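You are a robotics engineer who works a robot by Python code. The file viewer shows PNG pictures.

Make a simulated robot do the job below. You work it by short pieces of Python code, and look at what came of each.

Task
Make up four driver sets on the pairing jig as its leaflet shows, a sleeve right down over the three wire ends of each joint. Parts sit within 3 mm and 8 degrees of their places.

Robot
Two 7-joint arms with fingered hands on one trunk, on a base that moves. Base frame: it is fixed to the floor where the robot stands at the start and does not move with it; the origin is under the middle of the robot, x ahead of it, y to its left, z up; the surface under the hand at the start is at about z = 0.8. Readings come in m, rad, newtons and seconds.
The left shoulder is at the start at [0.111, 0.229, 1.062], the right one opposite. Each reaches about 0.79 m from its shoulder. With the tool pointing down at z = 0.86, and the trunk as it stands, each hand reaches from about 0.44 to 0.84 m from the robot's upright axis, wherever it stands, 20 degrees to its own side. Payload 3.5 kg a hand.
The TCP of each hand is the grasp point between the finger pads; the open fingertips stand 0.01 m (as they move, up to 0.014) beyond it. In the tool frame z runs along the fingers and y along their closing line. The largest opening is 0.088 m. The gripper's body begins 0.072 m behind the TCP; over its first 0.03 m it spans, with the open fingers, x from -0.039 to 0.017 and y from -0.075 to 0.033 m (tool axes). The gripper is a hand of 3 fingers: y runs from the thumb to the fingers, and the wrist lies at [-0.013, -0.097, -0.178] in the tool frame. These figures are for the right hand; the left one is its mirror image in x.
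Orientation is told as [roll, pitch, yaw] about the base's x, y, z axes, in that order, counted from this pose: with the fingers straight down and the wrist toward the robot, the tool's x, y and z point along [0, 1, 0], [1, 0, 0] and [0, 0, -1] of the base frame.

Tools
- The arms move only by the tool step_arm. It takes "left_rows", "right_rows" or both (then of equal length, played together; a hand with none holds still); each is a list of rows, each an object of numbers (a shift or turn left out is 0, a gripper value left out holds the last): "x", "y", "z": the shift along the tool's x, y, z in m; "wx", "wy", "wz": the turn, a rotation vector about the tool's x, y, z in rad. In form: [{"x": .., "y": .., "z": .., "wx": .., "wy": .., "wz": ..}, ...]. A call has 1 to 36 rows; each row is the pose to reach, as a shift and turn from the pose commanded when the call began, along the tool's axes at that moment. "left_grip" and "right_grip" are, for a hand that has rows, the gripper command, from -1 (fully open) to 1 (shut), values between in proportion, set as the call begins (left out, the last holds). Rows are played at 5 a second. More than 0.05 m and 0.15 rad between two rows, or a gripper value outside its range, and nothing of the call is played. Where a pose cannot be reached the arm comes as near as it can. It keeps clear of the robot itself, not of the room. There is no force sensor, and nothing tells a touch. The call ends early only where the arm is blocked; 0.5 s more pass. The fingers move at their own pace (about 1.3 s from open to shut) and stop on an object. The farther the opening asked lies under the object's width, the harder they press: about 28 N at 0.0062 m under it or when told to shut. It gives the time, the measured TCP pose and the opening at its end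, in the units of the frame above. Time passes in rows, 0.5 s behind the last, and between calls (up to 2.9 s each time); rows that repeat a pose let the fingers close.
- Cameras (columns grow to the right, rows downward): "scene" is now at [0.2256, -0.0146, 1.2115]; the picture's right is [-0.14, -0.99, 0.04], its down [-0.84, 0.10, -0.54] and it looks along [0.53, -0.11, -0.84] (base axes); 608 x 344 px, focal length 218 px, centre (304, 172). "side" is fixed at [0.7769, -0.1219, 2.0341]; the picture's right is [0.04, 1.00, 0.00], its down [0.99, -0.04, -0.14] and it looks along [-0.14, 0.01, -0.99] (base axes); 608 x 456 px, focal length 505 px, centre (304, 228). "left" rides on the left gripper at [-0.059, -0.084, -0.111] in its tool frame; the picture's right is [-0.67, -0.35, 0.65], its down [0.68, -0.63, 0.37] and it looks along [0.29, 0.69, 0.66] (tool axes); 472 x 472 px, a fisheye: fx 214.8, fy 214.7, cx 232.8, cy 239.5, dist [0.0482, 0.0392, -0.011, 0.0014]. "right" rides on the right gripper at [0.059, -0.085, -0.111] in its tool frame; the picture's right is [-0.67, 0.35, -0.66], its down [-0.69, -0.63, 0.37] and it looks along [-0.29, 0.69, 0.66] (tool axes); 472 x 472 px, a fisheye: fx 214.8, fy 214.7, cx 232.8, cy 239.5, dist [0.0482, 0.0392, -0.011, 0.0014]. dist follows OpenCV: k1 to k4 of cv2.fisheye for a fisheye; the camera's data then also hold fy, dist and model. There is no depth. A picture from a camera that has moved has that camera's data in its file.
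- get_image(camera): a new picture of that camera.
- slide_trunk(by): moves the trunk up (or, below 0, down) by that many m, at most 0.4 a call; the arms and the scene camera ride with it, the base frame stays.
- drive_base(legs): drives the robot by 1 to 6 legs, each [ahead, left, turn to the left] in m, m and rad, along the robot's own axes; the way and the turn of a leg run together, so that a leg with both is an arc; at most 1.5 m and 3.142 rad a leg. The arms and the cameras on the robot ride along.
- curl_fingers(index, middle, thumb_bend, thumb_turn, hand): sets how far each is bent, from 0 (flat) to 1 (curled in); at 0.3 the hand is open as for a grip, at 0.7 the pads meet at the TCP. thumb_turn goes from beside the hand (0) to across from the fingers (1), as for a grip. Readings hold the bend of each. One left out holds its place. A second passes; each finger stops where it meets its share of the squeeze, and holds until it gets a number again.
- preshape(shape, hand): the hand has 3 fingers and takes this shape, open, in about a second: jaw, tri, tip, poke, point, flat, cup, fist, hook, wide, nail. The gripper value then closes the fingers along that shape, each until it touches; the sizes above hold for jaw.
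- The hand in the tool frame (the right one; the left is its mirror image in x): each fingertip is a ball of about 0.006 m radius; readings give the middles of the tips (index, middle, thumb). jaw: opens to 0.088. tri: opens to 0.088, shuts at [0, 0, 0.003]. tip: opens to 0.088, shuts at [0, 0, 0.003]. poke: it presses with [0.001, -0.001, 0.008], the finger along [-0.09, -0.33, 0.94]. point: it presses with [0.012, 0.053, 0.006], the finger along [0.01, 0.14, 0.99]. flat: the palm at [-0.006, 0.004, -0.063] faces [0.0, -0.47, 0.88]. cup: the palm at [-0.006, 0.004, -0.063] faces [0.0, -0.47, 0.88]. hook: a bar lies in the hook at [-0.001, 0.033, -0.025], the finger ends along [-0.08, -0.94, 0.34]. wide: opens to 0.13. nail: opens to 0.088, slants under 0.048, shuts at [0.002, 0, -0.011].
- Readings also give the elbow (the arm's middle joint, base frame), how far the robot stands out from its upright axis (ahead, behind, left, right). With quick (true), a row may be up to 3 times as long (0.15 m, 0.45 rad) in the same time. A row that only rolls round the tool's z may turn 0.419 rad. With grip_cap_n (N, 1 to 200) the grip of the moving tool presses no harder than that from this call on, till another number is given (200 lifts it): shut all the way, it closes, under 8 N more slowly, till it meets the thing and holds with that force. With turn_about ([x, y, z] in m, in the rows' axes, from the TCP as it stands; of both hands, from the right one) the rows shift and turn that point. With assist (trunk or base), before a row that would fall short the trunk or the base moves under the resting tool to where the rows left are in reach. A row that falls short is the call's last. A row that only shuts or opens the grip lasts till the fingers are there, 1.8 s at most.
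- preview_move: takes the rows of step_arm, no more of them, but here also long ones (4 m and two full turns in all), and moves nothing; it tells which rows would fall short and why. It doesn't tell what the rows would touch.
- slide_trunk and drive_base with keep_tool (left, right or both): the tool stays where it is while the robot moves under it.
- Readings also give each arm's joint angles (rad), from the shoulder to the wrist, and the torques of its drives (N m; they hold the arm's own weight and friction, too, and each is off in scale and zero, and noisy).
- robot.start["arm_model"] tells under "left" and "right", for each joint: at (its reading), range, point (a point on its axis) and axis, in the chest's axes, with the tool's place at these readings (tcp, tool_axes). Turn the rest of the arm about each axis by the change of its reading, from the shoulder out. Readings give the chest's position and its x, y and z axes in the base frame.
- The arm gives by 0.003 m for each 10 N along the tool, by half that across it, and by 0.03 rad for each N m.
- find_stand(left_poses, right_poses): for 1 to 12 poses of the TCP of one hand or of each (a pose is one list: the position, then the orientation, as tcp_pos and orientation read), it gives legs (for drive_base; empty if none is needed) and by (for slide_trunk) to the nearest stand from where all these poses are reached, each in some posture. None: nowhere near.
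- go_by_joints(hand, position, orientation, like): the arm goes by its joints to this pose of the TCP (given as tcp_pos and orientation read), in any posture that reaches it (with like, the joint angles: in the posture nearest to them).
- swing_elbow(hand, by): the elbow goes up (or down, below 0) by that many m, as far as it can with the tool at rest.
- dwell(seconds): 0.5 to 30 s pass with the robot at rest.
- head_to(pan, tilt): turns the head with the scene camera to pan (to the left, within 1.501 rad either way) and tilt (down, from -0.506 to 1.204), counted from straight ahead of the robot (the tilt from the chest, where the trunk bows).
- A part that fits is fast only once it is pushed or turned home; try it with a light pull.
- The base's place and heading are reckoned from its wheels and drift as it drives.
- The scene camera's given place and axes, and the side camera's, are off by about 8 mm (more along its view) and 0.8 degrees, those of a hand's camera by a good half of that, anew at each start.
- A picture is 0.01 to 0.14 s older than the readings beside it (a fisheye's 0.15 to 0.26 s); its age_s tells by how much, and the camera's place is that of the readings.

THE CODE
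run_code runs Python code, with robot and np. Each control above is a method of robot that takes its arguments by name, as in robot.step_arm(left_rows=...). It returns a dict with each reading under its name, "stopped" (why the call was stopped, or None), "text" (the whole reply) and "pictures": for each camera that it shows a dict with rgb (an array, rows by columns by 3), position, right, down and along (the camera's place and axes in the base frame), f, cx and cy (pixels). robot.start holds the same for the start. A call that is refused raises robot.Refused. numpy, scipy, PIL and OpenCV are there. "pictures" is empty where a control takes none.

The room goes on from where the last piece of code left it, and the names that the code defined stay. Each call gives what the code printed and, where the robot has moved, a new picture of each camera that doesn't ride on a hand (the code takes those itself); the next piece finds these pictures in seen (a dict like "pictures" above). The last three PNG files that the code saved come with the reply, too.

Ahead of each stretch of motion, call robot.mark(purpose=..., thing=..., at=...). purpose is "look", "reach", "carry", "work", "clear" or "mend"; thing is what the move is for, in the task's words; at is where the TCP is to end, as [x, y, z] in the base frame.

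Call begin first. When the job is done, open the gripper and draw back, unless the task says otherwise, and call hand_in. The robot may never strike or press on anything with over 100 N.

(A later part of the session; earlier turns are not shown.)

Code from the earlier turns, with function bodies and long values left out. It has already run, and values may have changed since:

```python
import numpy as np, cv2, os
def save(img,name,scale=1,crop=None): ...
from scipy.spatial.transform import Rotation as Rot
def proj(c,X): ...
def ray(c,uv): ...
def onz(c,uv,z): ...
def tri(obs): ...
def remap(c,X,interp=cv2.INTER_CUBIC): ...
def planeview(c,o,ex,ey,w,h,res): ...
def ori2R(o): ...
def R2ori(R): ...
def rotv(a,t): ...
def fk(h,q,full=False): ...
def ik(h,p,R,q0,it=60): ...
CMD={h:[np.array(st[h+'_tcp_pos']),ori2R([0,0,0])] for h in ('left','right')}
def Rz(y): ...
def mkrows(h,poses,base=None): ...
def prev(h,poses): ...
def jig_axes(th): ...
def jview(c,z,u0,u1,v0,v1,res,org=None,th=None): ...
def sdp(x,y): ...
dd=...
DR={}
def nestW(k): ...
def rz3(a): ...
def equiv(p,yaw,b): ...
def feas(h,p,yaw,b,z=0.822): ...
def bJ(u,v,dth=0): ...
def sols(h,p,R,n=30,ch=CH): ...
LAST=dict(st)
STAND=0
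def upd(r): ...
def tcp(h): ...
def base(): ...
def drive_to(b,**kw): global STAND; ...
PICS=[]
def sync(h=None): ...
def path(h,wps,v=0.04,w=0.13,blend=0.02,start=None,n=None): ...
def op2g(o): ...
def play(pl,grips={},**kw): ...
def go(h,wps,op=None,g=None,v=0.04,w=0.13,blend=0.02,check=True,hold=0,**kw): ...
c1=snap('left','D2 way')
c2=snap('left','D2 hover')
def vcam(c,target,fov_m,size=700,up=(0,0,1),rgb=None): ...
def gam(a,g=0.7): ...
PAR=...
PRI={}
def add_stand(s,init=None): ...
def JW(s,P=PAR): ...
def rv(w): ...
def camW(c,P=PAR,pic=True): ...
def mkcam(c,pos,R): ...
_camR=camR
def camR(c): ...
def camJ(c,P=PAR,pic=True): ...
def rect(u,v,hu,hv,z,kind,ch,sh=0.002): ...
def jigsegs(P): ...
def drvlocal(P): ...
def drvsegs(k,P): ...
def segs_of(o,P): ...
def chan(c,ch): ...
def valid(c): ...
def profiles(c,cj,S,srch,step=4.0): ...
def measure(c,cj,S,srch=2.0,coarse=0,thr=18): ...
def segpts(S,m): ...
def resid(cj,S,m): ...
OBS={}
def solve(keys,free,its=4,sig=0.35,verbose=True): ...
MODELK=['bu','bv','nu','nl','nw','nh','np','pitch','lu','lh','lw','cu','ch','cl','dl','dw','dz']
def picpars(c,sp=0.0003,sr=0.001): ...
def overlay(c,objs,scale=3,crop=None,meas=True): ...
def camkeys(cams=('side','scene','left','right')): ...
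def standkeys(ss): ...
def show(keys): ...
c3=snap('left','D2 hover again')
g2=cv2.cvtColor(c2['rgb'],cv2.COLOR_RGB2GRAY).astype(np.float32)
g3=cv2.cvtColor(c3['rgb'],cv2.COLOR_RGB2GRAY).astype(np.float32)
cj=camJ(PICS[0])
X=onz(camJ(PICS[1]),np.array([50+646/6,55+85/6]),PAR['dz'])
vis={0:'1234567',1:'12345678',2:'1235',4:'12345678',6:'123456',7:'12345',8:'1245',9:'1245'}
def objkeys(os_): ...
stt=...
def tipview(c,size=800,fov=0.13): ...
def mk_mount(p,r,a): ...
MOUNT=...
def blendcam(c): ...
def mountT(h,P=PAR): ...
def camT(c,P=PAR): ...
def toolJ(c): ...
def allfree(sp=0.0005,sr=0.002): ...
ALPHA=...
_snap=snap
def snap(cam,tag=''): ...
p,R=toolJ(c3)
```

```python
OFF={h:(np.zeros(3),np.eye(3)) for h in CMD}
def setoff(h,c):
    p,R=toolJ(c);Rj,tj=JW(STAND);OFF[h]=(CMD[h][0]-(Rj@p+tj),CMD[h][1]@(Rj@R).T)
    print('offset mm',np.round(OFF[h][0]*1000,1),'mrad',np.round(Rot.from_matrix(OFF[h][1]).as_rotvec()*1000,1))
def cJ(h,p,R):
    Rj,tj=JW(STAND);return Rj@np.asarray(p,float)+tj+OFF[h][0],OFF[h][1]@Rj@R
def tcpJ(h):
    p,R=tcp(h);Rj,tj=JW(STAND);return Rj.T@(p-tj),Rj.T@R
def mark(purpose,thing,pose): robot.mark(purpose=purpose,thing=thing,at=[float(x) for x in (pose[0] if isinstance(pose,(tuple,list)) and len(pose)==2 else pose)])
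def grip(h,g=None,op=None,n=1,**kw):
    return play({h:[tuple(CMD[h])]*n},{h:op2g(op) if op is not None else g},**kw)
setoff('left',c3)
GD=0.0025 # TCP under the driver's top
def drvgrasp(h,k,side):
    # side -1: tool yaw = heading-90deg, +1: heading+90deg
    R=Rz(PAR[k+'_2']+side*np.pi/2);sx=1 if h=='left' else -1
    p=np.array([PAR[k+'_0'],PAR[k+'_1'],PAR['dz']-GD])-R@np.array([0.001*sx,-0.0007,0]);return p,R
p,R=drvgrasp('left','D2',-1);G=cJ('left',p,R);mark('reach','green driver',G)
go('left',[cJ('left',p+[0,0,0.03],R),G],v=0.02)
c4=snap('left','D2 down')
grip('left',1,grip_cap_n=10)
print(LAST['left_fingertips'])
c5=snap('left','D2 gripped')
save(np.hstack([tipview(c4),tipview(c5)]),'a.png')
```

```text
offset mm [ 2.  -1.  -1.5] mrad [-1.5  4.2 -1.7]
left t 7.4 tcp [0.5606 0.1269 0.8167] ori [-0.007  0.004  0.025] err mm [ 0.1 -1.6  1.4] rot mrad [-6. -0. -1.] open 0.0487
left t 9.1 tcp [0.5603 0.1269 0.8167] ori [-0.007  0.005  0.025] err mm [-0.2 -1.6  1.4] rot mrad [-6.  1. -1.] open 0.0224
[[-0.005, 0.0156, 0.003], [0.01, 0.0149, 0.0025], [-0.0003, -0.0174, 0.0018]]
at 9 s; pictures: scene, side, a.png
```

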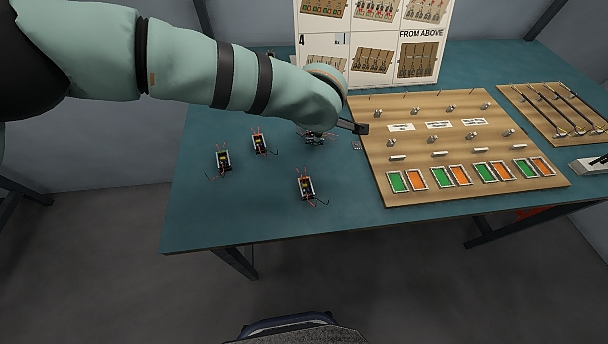

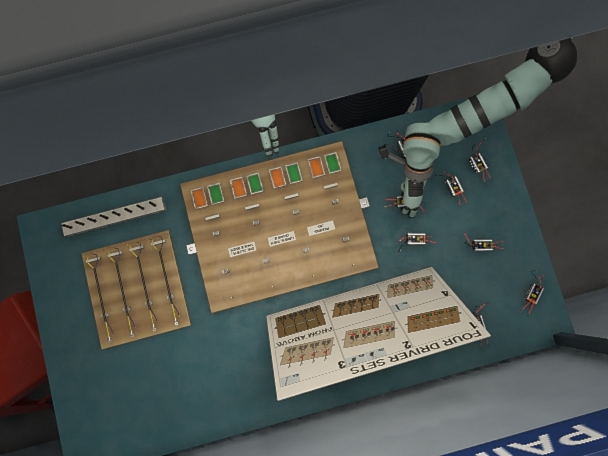

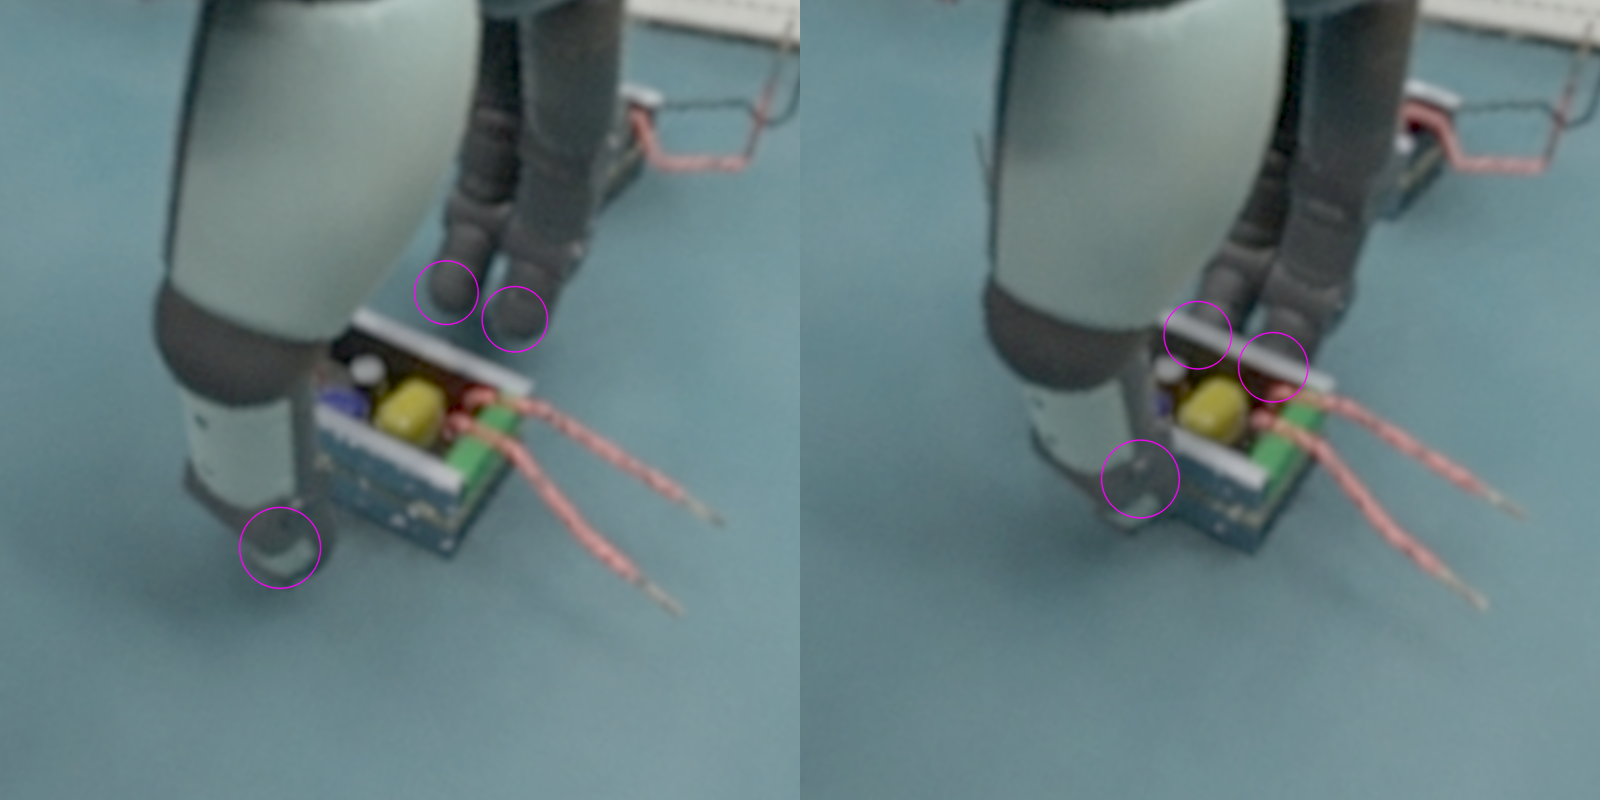

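```python
def thumbmask(c,poly=None):
    poly=np.array(poly or [(150,-200),(500,-200),(495,0),(485,150),(435,255),(365,328),(365,400),(385,480),(385,525),(335,545),(290,525),(220,455),(210,380),(175,320)],float)
    if c['cam']=='right': poly[:,0]=800-poly[:,0]
    ct=camT(c);v=vcam(ct,[0,0,0],0.13,8,up=(0,0,-1));v.update(f=v['f']*100,cx=400,cy=400)
    pts=np.concatenate([np.linspace(poly[i],poly[(i+1)%len(poly)],6) for i in range(len(poly))])
    uv=proj(ct,ct['position']+ray(v,pts));m=valid(c).copy();cv2.fillPoly(m,[np.round(uv-.5).astype(np.int32)],0);c['_valid']=m
def calib(its=2,verbose=True,sp=0.0004,sr=0.0013):
    stt=solve(list(OBS),allfree(sp,sr),its)
    if verbose: show(MODELK+['zJ']);[show(camkeys([c])) for c in ('scene','left','right')];show(standkeys([STAND]))
    return stt
def addpic(c,objs,coarse=3,extra=[]):
    for rnd,(co,sr) in enumerate([(coarse,2),(1,1.5),(0,1.2)]):
        for o in objs: OBS[c['id'],o]=measure(c,camJ(c),segs_of(o,PAR),sr,co)
        stt=solve([(c['id'],o) for o in objs],picpars(c,0.001,0.003)+extra,3)
    print(c['id'],c['tag'],{k[1]:(v[0],float(round(v[1],2))) for k,v in stt.items()},np.round([PAR[k]*1000 for k in picpars(c)],2))
def newobj(k,src):
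    for i in range(3): PAR[f'{k}_{i}']=PAR[f'{src}_{i}'];PRI[f'{k}_{i}']=(PAR[f'{src}_{i}'],0.005 if i<2 else 0.1)
thumbmask(c4,[(130,-200),(500,-200),(485,0),(470,150),(420,260),(335,340),(320,480),(345,540),(290,595),(175,500),(145,320)]);thumbmask(c5)
addpic(c4,['jig','D1','D2','D4','D5']);newobj('D2g','D2');addpic(c5,['jig','D1','D2g','D4','D5'],extra=objkeys(['D2g']))
calib();show(objkeys(['D2','D2g']))
def inhand(c,k):
    p,R=toolJ(c);return R.T@(np.array([PAR[k+'_0'],PAR[k+'_1'],PAR['dz']])-p),R.T@rz3(PAR[k+'_2'])
HOLD={'left':inhand(c5,'D2g')};print(HOLD,toolJ(c4)[0],toolJ(c5)[0])
DH=0.0195
def nestJ(k):
    i=int(k[1])-1;return np.array([PAR['nu'],(1.5-i)*0.1+(1 if k[0]=='G' else -1)*PAR['np'],0])
def tool_for(h,pobj,Robj):
    t,Rr=HOLD[h];R=Robj@Rr.T;return np.asarray(pobj)-R@t,R
pn,Rn=tool_for('left',nestJ('G1')+[0,0,DH+0.016],np.eye(3))
T=cJ('left',pn,Rn);mark('carry','green driver',T)
p0,R0_=CMD['left']
go('left',[(p0+[0,0,0.06],R0_),(T[0]+[0,0,0.035],T[1]),T],v=0.035,w=0.12)
c6=snap('left','G1 hover');thumbmask(c6);s6=snap('scene','G1 hover');r6=snap('right','G1 hover')
save(np.hstack([tipview(c5),tipview(c6)]),'a.png');save(overlay(c6,['jig'],2.5),'b.png')
```

```text
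10 D2 down {'jig': (85, 0.12), 'D1': (6, 0.06), 'D2': (18, 0.11), 'D4': (20, 0.08), 'D5': (19, 0.04)} [-2.2  -0.69 -0.78  0.36 -1.24  0.91]
11 D2 gripped {'jig': (86, 0.14), 'D1': (6, 0.07), 'D2g': (15, 0.08), 'D4': (21, 0.07), 'D5': (19, 0.07)} [-1.4  -0.6  -0.66  1.37 -1.63  0.62]
bu=164.95(0.17) bv=209.72(0.15) nu=-115.05(0.19) nl=23.13(0.10) nw=14.57(0.07) nh=6.49(0.23) np=21.02(0.07) pitch=99.99(0.02) lu=35.34(0.14) lh=11.69(0.08) lw=33.36(0.15) cu=-59.07(0.32) ch=12.20(0.65) cl=17.00(3.00) dl=21.44(0.10) dw=10.95(0.05) dz=7.69(0.36) zJ=811.53(2.28)
scene0=7.43(2.09) scene1=-2.18(2.29) scene2=21.22(2.30) scene3=1.54(1.42) scene4=2.42(2.07) scene5=-0.42(2.91)
left0=-1.82(2.16) left1=3.58(2.30) left2=-3.19(2.16) left3=4.67(2.33) left4=-5.94(1.40) left5=-2.42(2.24)
right0=2.72(2.22) right1=-6.52(2.13) right2=7.67(2.16) right3=10.69(2.46) right4=-1.63(2.06) right5=0.13(2.50)
s1_0=604.93(2.01) s1_1=-185.16(2.36) s1_2=219.27(3.34)
D2_0=23.55(0.29) D2_1=318.82(0.30) D2_2=1385.93(8.26) D2g_0=24.96(0.41) D2g_1=318.74(0.42) D2g_2=1392.25(17.57)
{'left': (array([ 0.0039, -0.0001, -0.0025]), array([[ 0.9998, -0.0167, -0.0055],
       [-0.0167, -0.9999, -0.0032],
       [-0.0054,  0.0033, -1.    ]]))} [0.0238 0.3149 0.0049] [0.0243 0.3149 0.0052]
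left t 12.7 tcp [ 0.4537 -0.0447  0.8428] ori [-0.013  0.004 -1.367] err mm [ 0.   0.4 -0.2] rot mrad [1. 3. 3.] open 0.0199
at 13 s; pictures: scene, side, a.png, b.png
```

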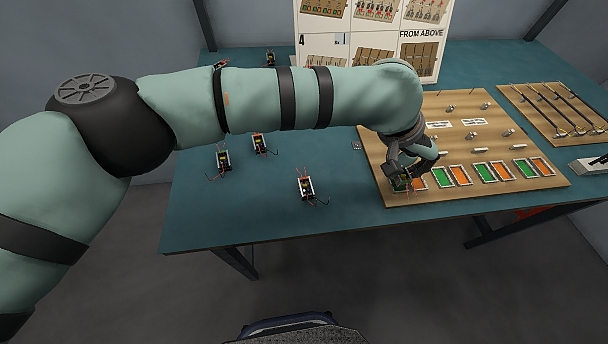

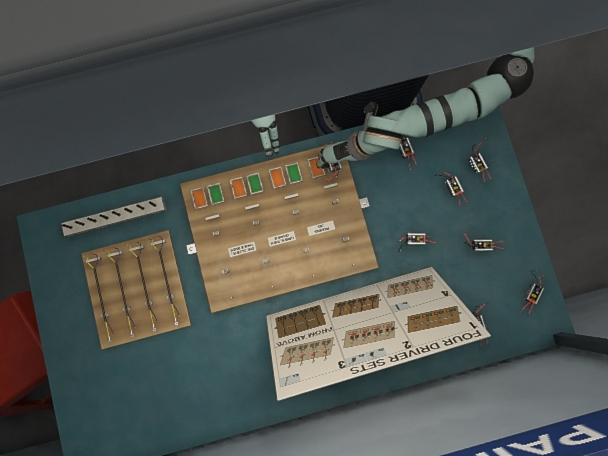

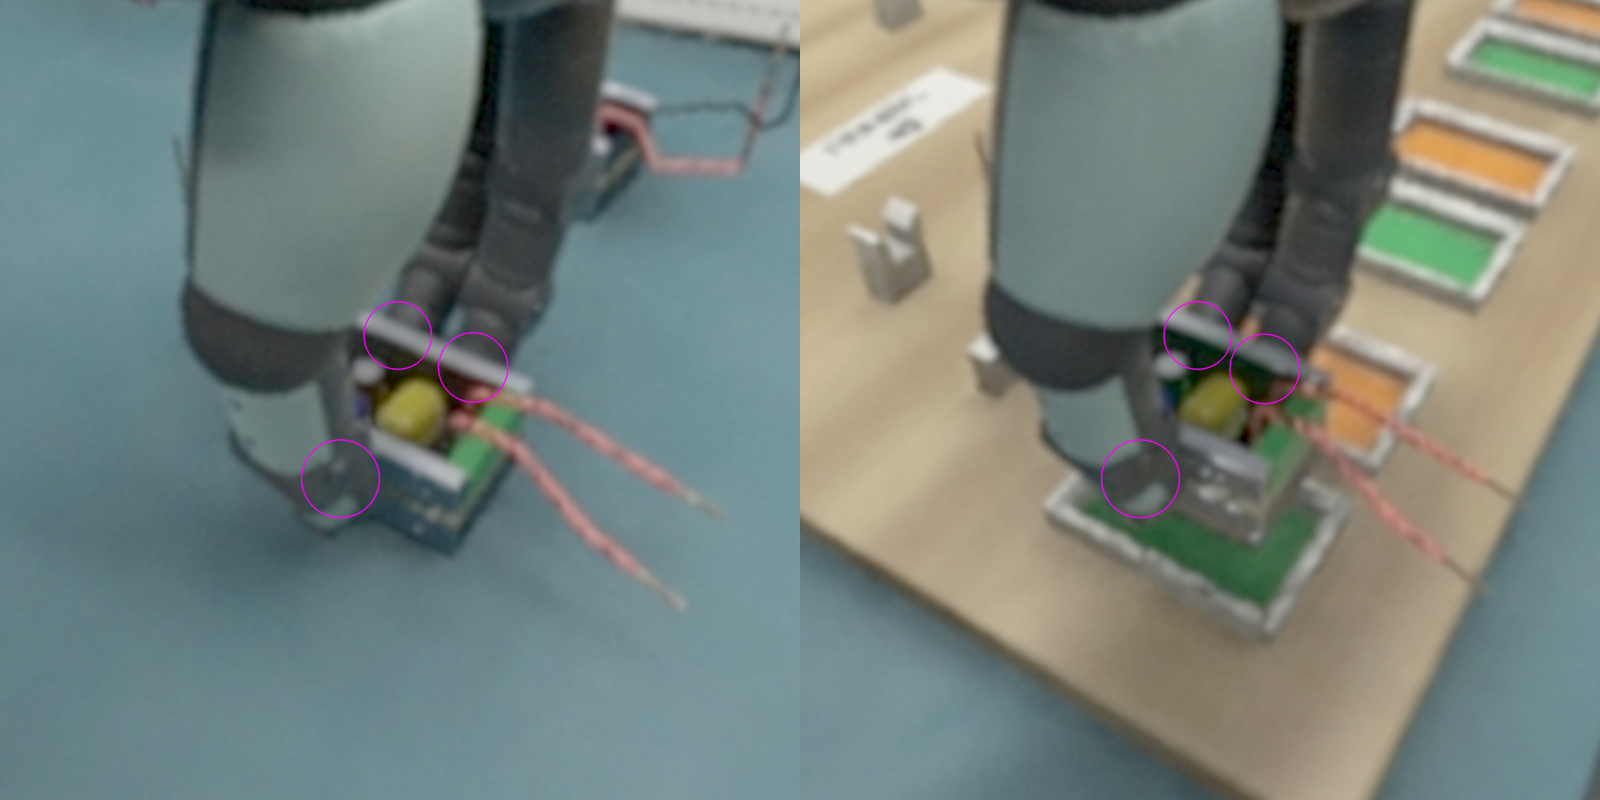

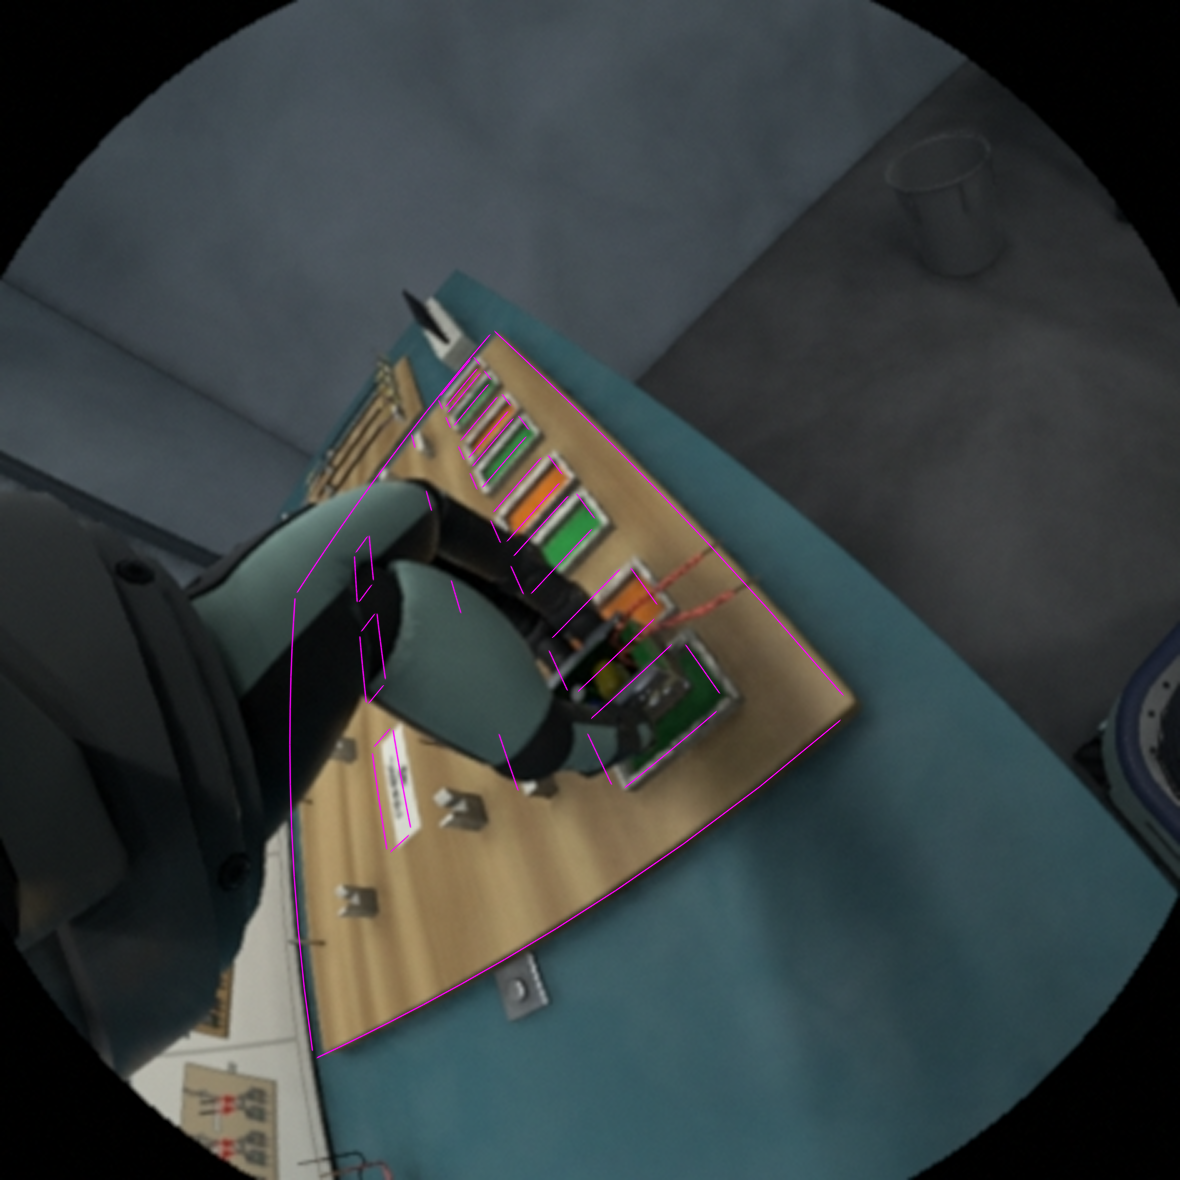

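```python
def handmask(c):
    m=valid(c).copy();poly=np.array([(0,190),(75,195),(82,228),(140,190),(178,188),(215,212),(245,245),(215,275),(150,285),(108,345),(100,400),(0,440)],np.int32)
    if c['cam']=='right': poly[:,0]=470-poly[:,0];poly[:,1]+=12
    cv2.fillPoly(m,[poly],0);c['_valid']=m
handmask(c6)
addpic(c6,['jig'],5);addpic(s6,['jig'],2);addpic(r6,['jig'],2);calib(3)
for c in (c6,s6,r6): addpic(c,['jig'],0)
calib(2)
for c in PICS: print(c['cam'],c['tag'],np.round([PAR[k]*1000 for k in picpars(c)],2))
def camO(c,k):
    cj=camJ(c);R=rz3(PAR[k+'_2']);t=np.array([PAR[k+'_0'],PAR[k+'_1'],PAR['dz']]);return mkcam(c,R.T@(cj['position']-t),R.T@cj['_RR'])
VG=[vcam(camO(c,k),[0,0,0],0.14,800,up=u) for c,k,u in [(c1,'D2',(0,0,1)),(c2,'D2',(0,0,1)),(c4,'D5',(0,0,1)),(c1,'D5',(0,0,1))]]
VO=[vcam(camO(c,k),[0,0,0],0.14,800,up=u) for c,k,u in [(c1,'D1',(1,0,0)),(c1,'D3',(0,0,1)),(c4,'D4',(0,0,1)),(c2,'D3',(0,0,1))]]
def grid(ims,n=2): 
    ims=list(ims)
    while len(ims)%n: ims.append(np.zeros_like(ims[0]))
    return np.vstack([np.hstack(ims[i:i+n]) for i in range(0,len(ims),n)])
save(grid([gam(v['rgb']) for v in VG]),'a.png');save(grid([gam(v['rgb']) for v in VO]),'b.png')
```

```text
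12 G1 hover {'jig': (237, 0.14)} [ 0.91  3.22  4.21 -1.36 -3.19 -1.38]
13 G1 hover {'jig': (240, 0.07)} [ 0.21 -0.88 -0.09  0.26  0.43 -0.04]
14 G1 hover {'jig': (264, 0.07)} [ 0.12 -0.38 -0.63 -0.3   0.42 -1.08]
bu=165.03(0.15) bv=209.68(0.13) nu=-115.15(0.16) nl=23.18(0.08) nw=14.54(0.06) nh=6.24(0.15) np=21.01(0.06) pitch=100.00(0.02) lu=35.26(0.12) lh=11.75(0.08) lw=33.38(0.15) cu=-59.15(0.31) ch=12.19(0.62) cl=17.00(3.00) dl=21.46(0.10) dw=10.96(0.05) dz=8.47(0.34) zJ=811.36(2.27)
scene0=8.57(0.69) scene1=-0.12(1.37) scene2=19.85(1.95) scene3=1.88(1.18) scene4=1.87(1.80) scene5=0.93(2.55)
left0=-0.73(1.51) left1=4.14(0.94) left2=-5.72(1.53) left3=5.07(2.01) left4=-7.64(1.21) left5=-0.38(1.99)
right0=2.02(1.64) right1=-3.80(1.15) right2=6.34(1.65) right3=10.86(2.15) right4=-1.42(1.77) right5=1.78(2.20)
s1_0=602.63(0.89) s1_1=-186.17(0.77) s1_2=218.41(2.91)
12 G1 hover {'jig': (238, 0.12)} [ 0.21  0.2   3.07 -0.84 -1.44 -1.66]
13 G1 hover {'jig': (242, 0.08)} [ 0.11 -0.48 -0.35 -0.24 -0.01  0.12]
14 G1 hover {'jig': (264, 0.07)} [-0.02 -0.09 -0.47 -0.43 -0.03 -0.79]
bu=165.03(0.15) bv=209.67(0.13) nu=-115.14(0.16) nl=23.18(0.08) nw=14.53(0.06) nh=6.23(0.15) np=21.01(0.06) pitch=100.00(0.02) lu=35.26(0.12) lh=11.75(0.08) lw=33.39(0.15) cu=-59.15(0.31) ch=12.18(0.62) cl=17.00(3.00) dl=21.46(0.10) dw=10.96(0.05) dz=8.48(0.34) zJ=811.37(2.27)
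scene0=8.58(0.69) scene1=-0.11(1.37) scene2=19.86(1.95) scene3=1.89(1.18) scene4=1.83(1.80) scene5=0.87(2.55)
left0=-0.75(1.51) left1=4.14(0.94) left2=-5.73(1.53) left3=5.01(2.01) left4=-7.61(1.21) left5=-0.41(1.99)
right0=2.02(1.64) right1=-3.80(1.15) right2=6.36(1.65) right3=10.91(2.15) right4=-1.46(1.77) right5=1.74(2.20)
s1_0=602.64(0.89) s1_1=-186.14(0.77) s1_2=218.48(2.91)
side start [ 0.01  0.    0.02 -0.05 -0.05 -0.02]
scene start [ 0.16  0.01 -0.06  0.3  -0.18 -0.18]
left start [-0.24  0.38  0.41 -1.61  0.21 -0.14]
right start [ 0.07 -0.39  0.01 -1.15 -0.2  -0.09]
scene standB [-0.2   0.16  0.09 -0.17 -0.03  0.25]
left standB [ 0.11  0.14  0.1  -0.08 -1.16  0.94]
right standB [-0.12  0.48  0.21  1.75  0.02  0.94]
left D2 way [ 0.33 -0.86 -1.05 -1.88  0.99 -0.38]
left D2 hover [ 0.17 -0.08  0.31  1.62  0.07 -0.08]
left D2 hover again [ 0.85  0.33 -0.05  2.    0.71 -0.44]
left D2 down [-0.79 -0.02 -0.8  -0.79  1.29  0.68]
left D2 gripped [-0.3   0.05 -0.68 -0.    0.6   0.32]
left G1 hover [ 0.01  0.04  2.11 -2.42 -3.21 -0.97]
scene G1 hover [ 0.07 -0.22 -0.07 -0.17  0.12 -0.09]
right G1 hover [ 0.04 -0.1  -0.24 -0.42  0.24 -0.62]
at 13 s; pictures: a.png, b.png
```

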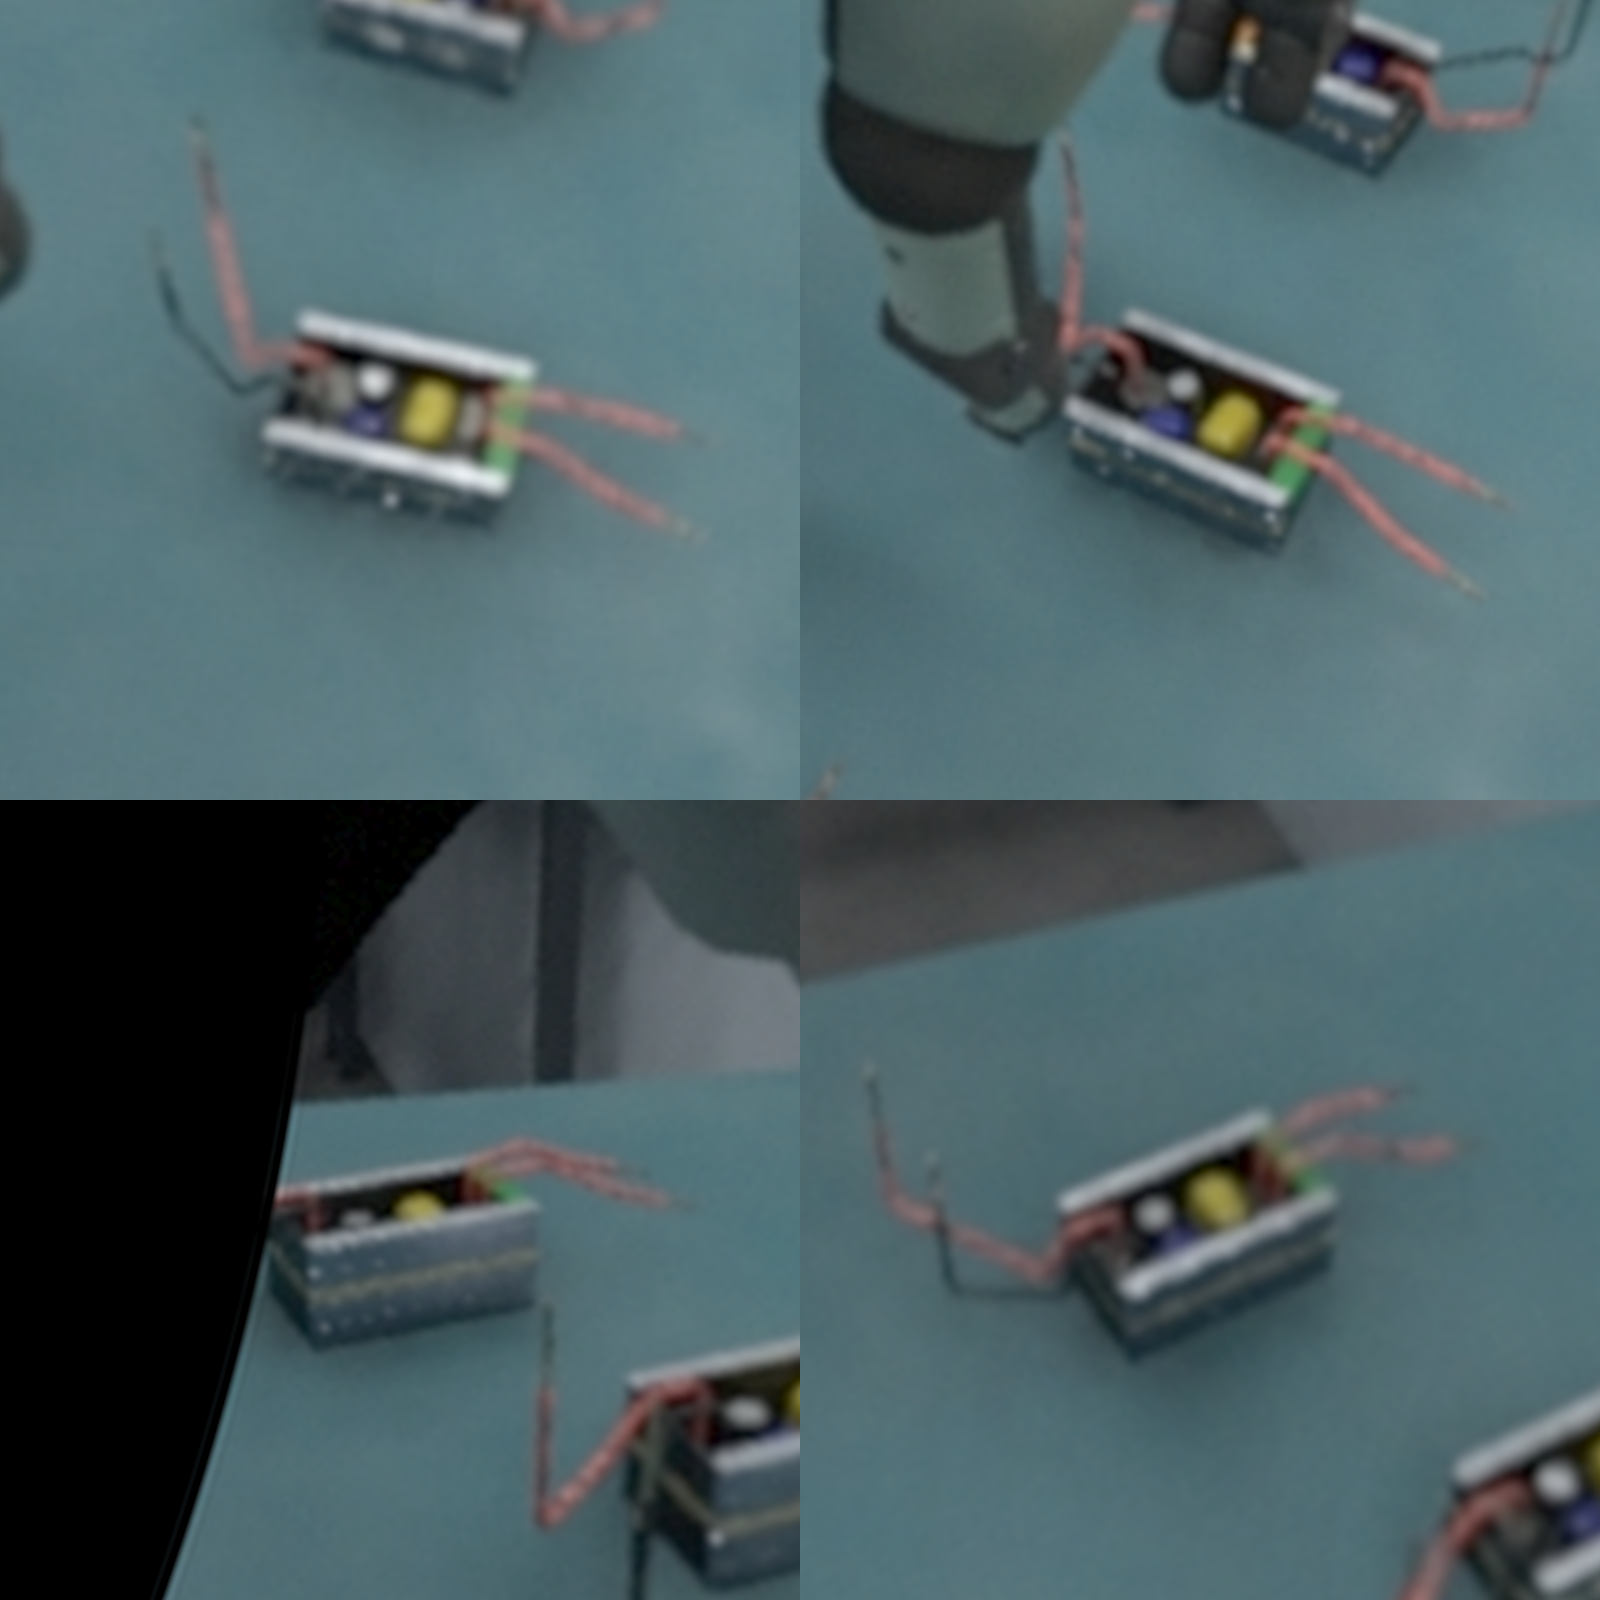

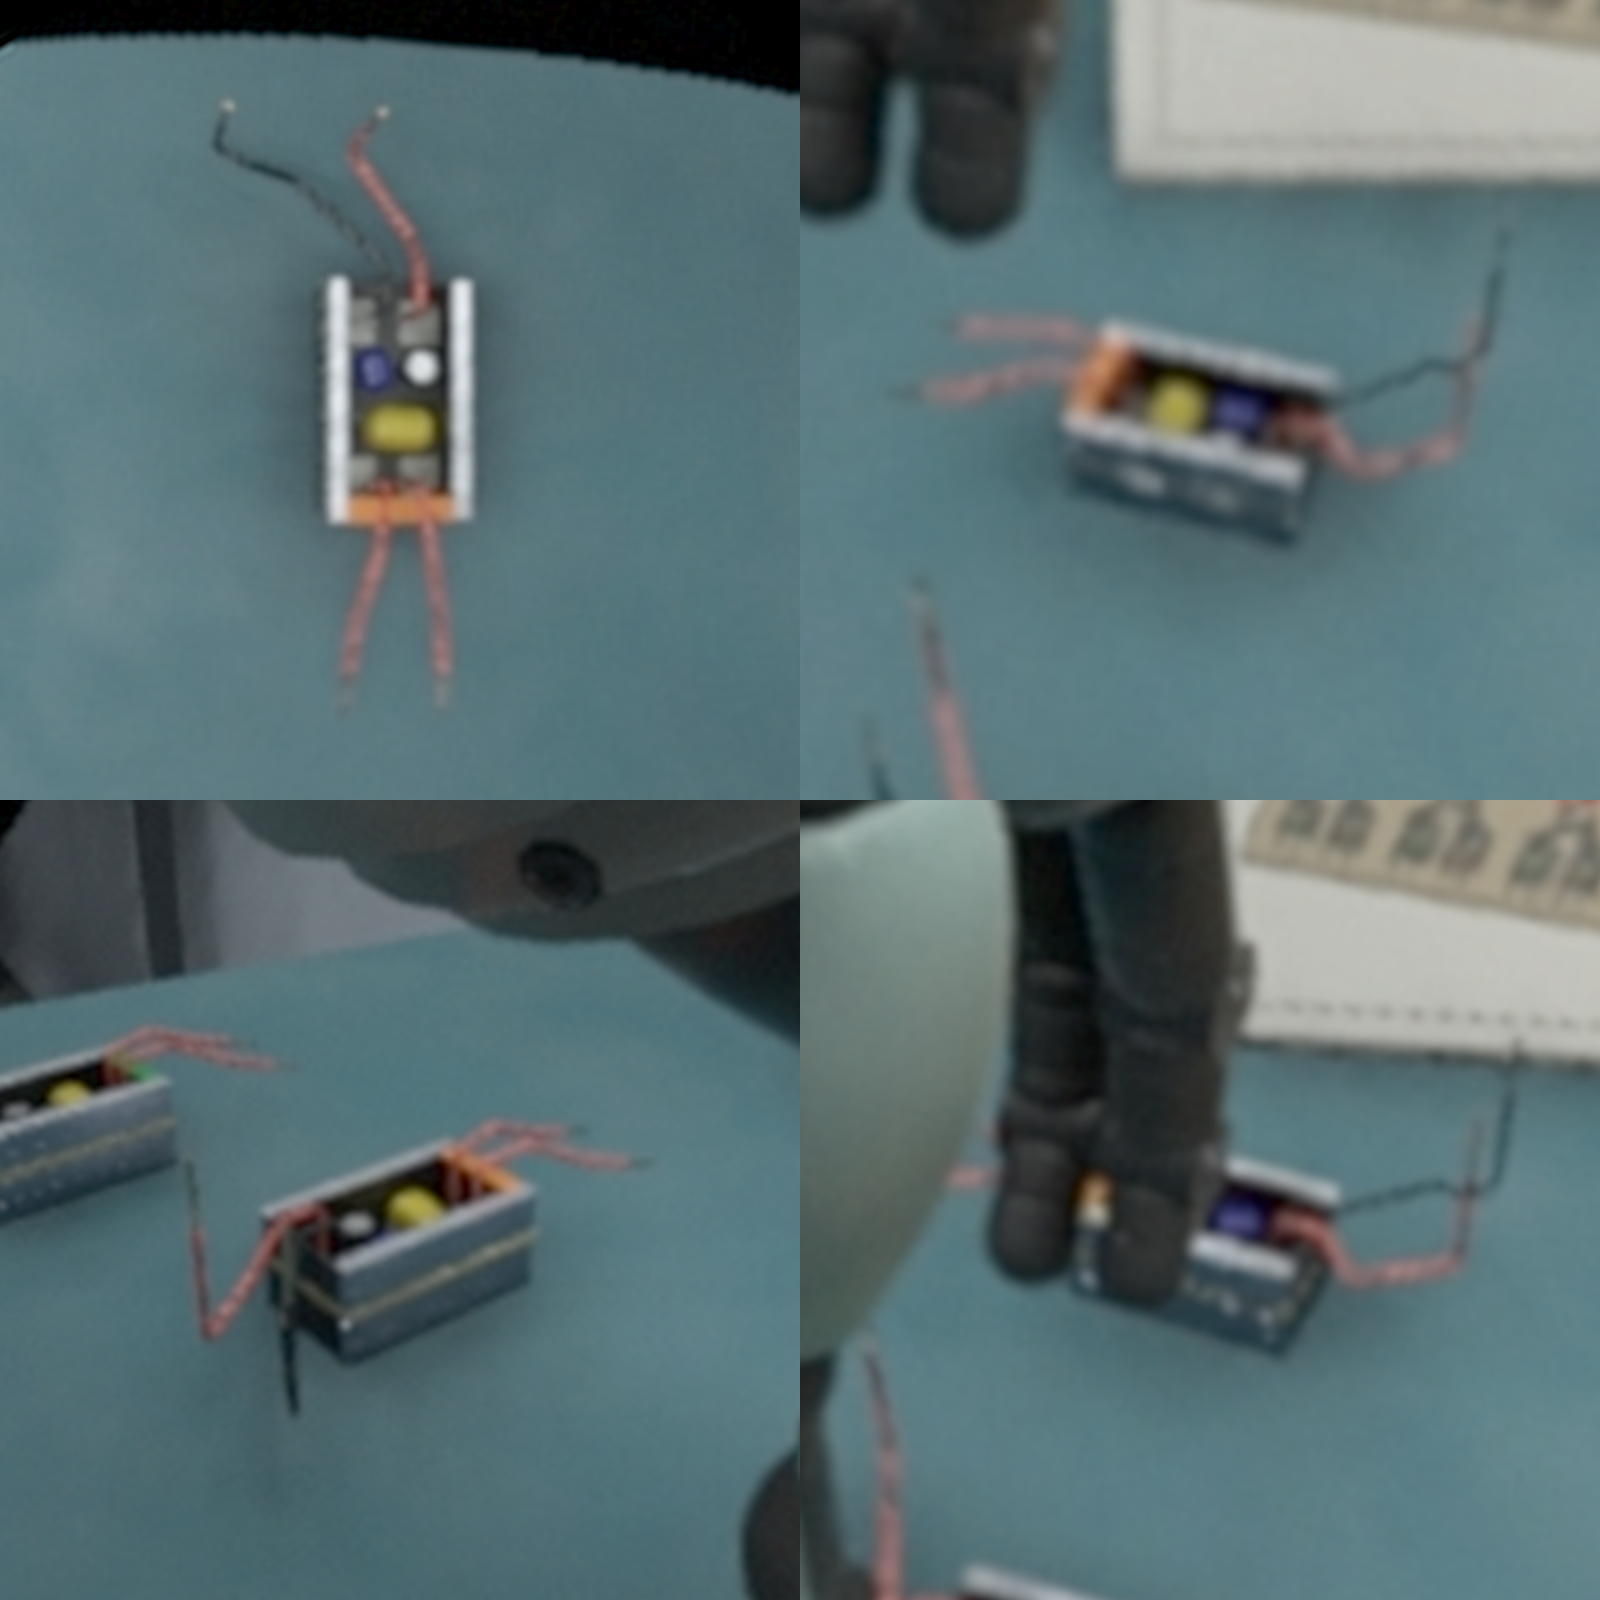

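```python
def T3(V,d,name=''):
    X,e=tri([(V[i],np.array(uv,float)) for i,uv in d.items()]);print(name,np.round(X*1000,1),[list(map(float,x)) for x in e]);return X
T3(VG,{0:(198,122),1:(266,137),3:(69,270)},'G red top');T3(VG,{1:(278,250),3:(95,410)},'G red foot')
T3(VG,{0:(155,230),3:(131,358)},'G blk top');T3(VG,{0:(178,318),3:(156,492)},'G blk foot')
T3(VG,{0:(680,432),1:(680,488),3:(595,295),2:(620,365)},'s- end');T3(VG,{0:(565,397),1:(565,427),3:(515,305),2:(525,343)},'s- bend')
T3(VG,{0:(668,520),1:(645,570),3:(655,346),2:(668,401)},'s+ end');T3(VG,{0:(555,448),1:(540,477),3:(545,343),2:(548,355)},'s+ bend')
T3(VO,{0:(382,112),2:(188,358),3:(678,315)},'O red top');T3(VO,{0:(353,156),2:(210,537),3:(661,466),1:(660,448)},'O red foot')
T3(VO,{0:(228,105),1:(706,230),3:(719,241)},'O blk top');T3(VO,{0:(219,148),1:(686,350),3:(700,385),2:(294,613)},'O blk foot')
T3(VO,{0:(443,678),1:(125,392),2:(565,333)},'s- end');T3(VO,{0:(348,678),1:(160,326),2:(628,363)},'s+ end')
print('corner bottom');T3(VG,{2:(316,548),3:(334,557)});T3(VG,{1:(478,549),0:(494,522),2:(534,503),3:(533,462)})
c7=snap('left','G1 hover 2');thumbmask(c7);handmask(c7)
a=vcam(camT(c6),[-0.01,0,0.005],0.1,800,up=(0,0,-1));b=vcam(camT(c7),[-0.01,0,0.005],0.1,800,up=(0,0,-1))
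save(np.hstack([gam(a['rgb'],.55),gam(b['rgb'],.55)]),'a.png')
q=nestJ('G1')+[0,0,0.03]
save(np.hstack([gam(vcam(camJ(c),q,0.16,800)['rgb'],.6) for c in (s6,r6)]),'b.png')
```

```text
G red top [ 43.9 -33.1  21.1] [[5.2, 5.2], [1.4, -23.9], [7.6, 19.0]]
G red foot [ 43.7 -31.9 -11.5] [[2.3, -12.4], [7.7, 12.1]]
G blk top [44.2 -8.8 25.7] [[-0.8, -3.3], [2.6, 2.4]]
G blk foot [44.2 -8.7 -6.3] [[0.7, 3.5], [-2.8, -2.6]]
s- end [-49.   -8.5  -5.2] [[0.3, -0.5], [-2.7, -2.0], [5.2, -2.9], [-2.5, 3.2]]
s- bend [-27.9  -5.8   4. ] [[0.2, -1.2], [-1.5, -4.1], [1.5, 1.5], [2.6, 1.6]]
s+ end [-49.5   8.6  -5.2] [[-1.1, -0.3], [1.3, -1.0], [1.2, 1.2], [-0.3, -0.2]]
s+ bend [-27.6   4.8   4.7] [[-3.4, -0.2], [-1.9, -8.4], [3.1, -2.8], [5.7, 6.2]]
O red top [44.6  7.9 25.9] [[0.2, -0.1], [-0.5, 0.8], [-0.6, -0.7]]
O red foot [44.5  7.7 -5.7] [[-1.5, -4.9], [-5.6, 2.9], [-5.5, -0.9], [-4.2, -2.1]]
O blk top [45.1 31.8 25.2] [[0.3, -1.6], [0.3, -3.0], [-1.8, 2.8]]
O blk foot [44.8 31.6 -5.1] [[-1.8, -4.3], [-1.4, -0.9], [-6.2, -1.0], [-4.8, 2.3]]
s- end [-49.3  -8.5  -5.2] [[-2.0, -2.0], [-1.7, 1.2], [0.2, -1.3]]
s+ end [-49.1   8.6  -5. ] [[-1.5, 0.3], [-0.0, 0.9], [-0.6, -0.9]]
corner bottom
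 [ 20.   10.8 -19.6] [[0.4, -0.1], [-0.4, 0.1]]
 [-21.1  11.2 -18.7] [[-0.7, -0.8], [3.8, 2.7], [-0.9, -2.6], [-2.5, 2.5]]
at 13 s; pictures: a.png, b.png
```

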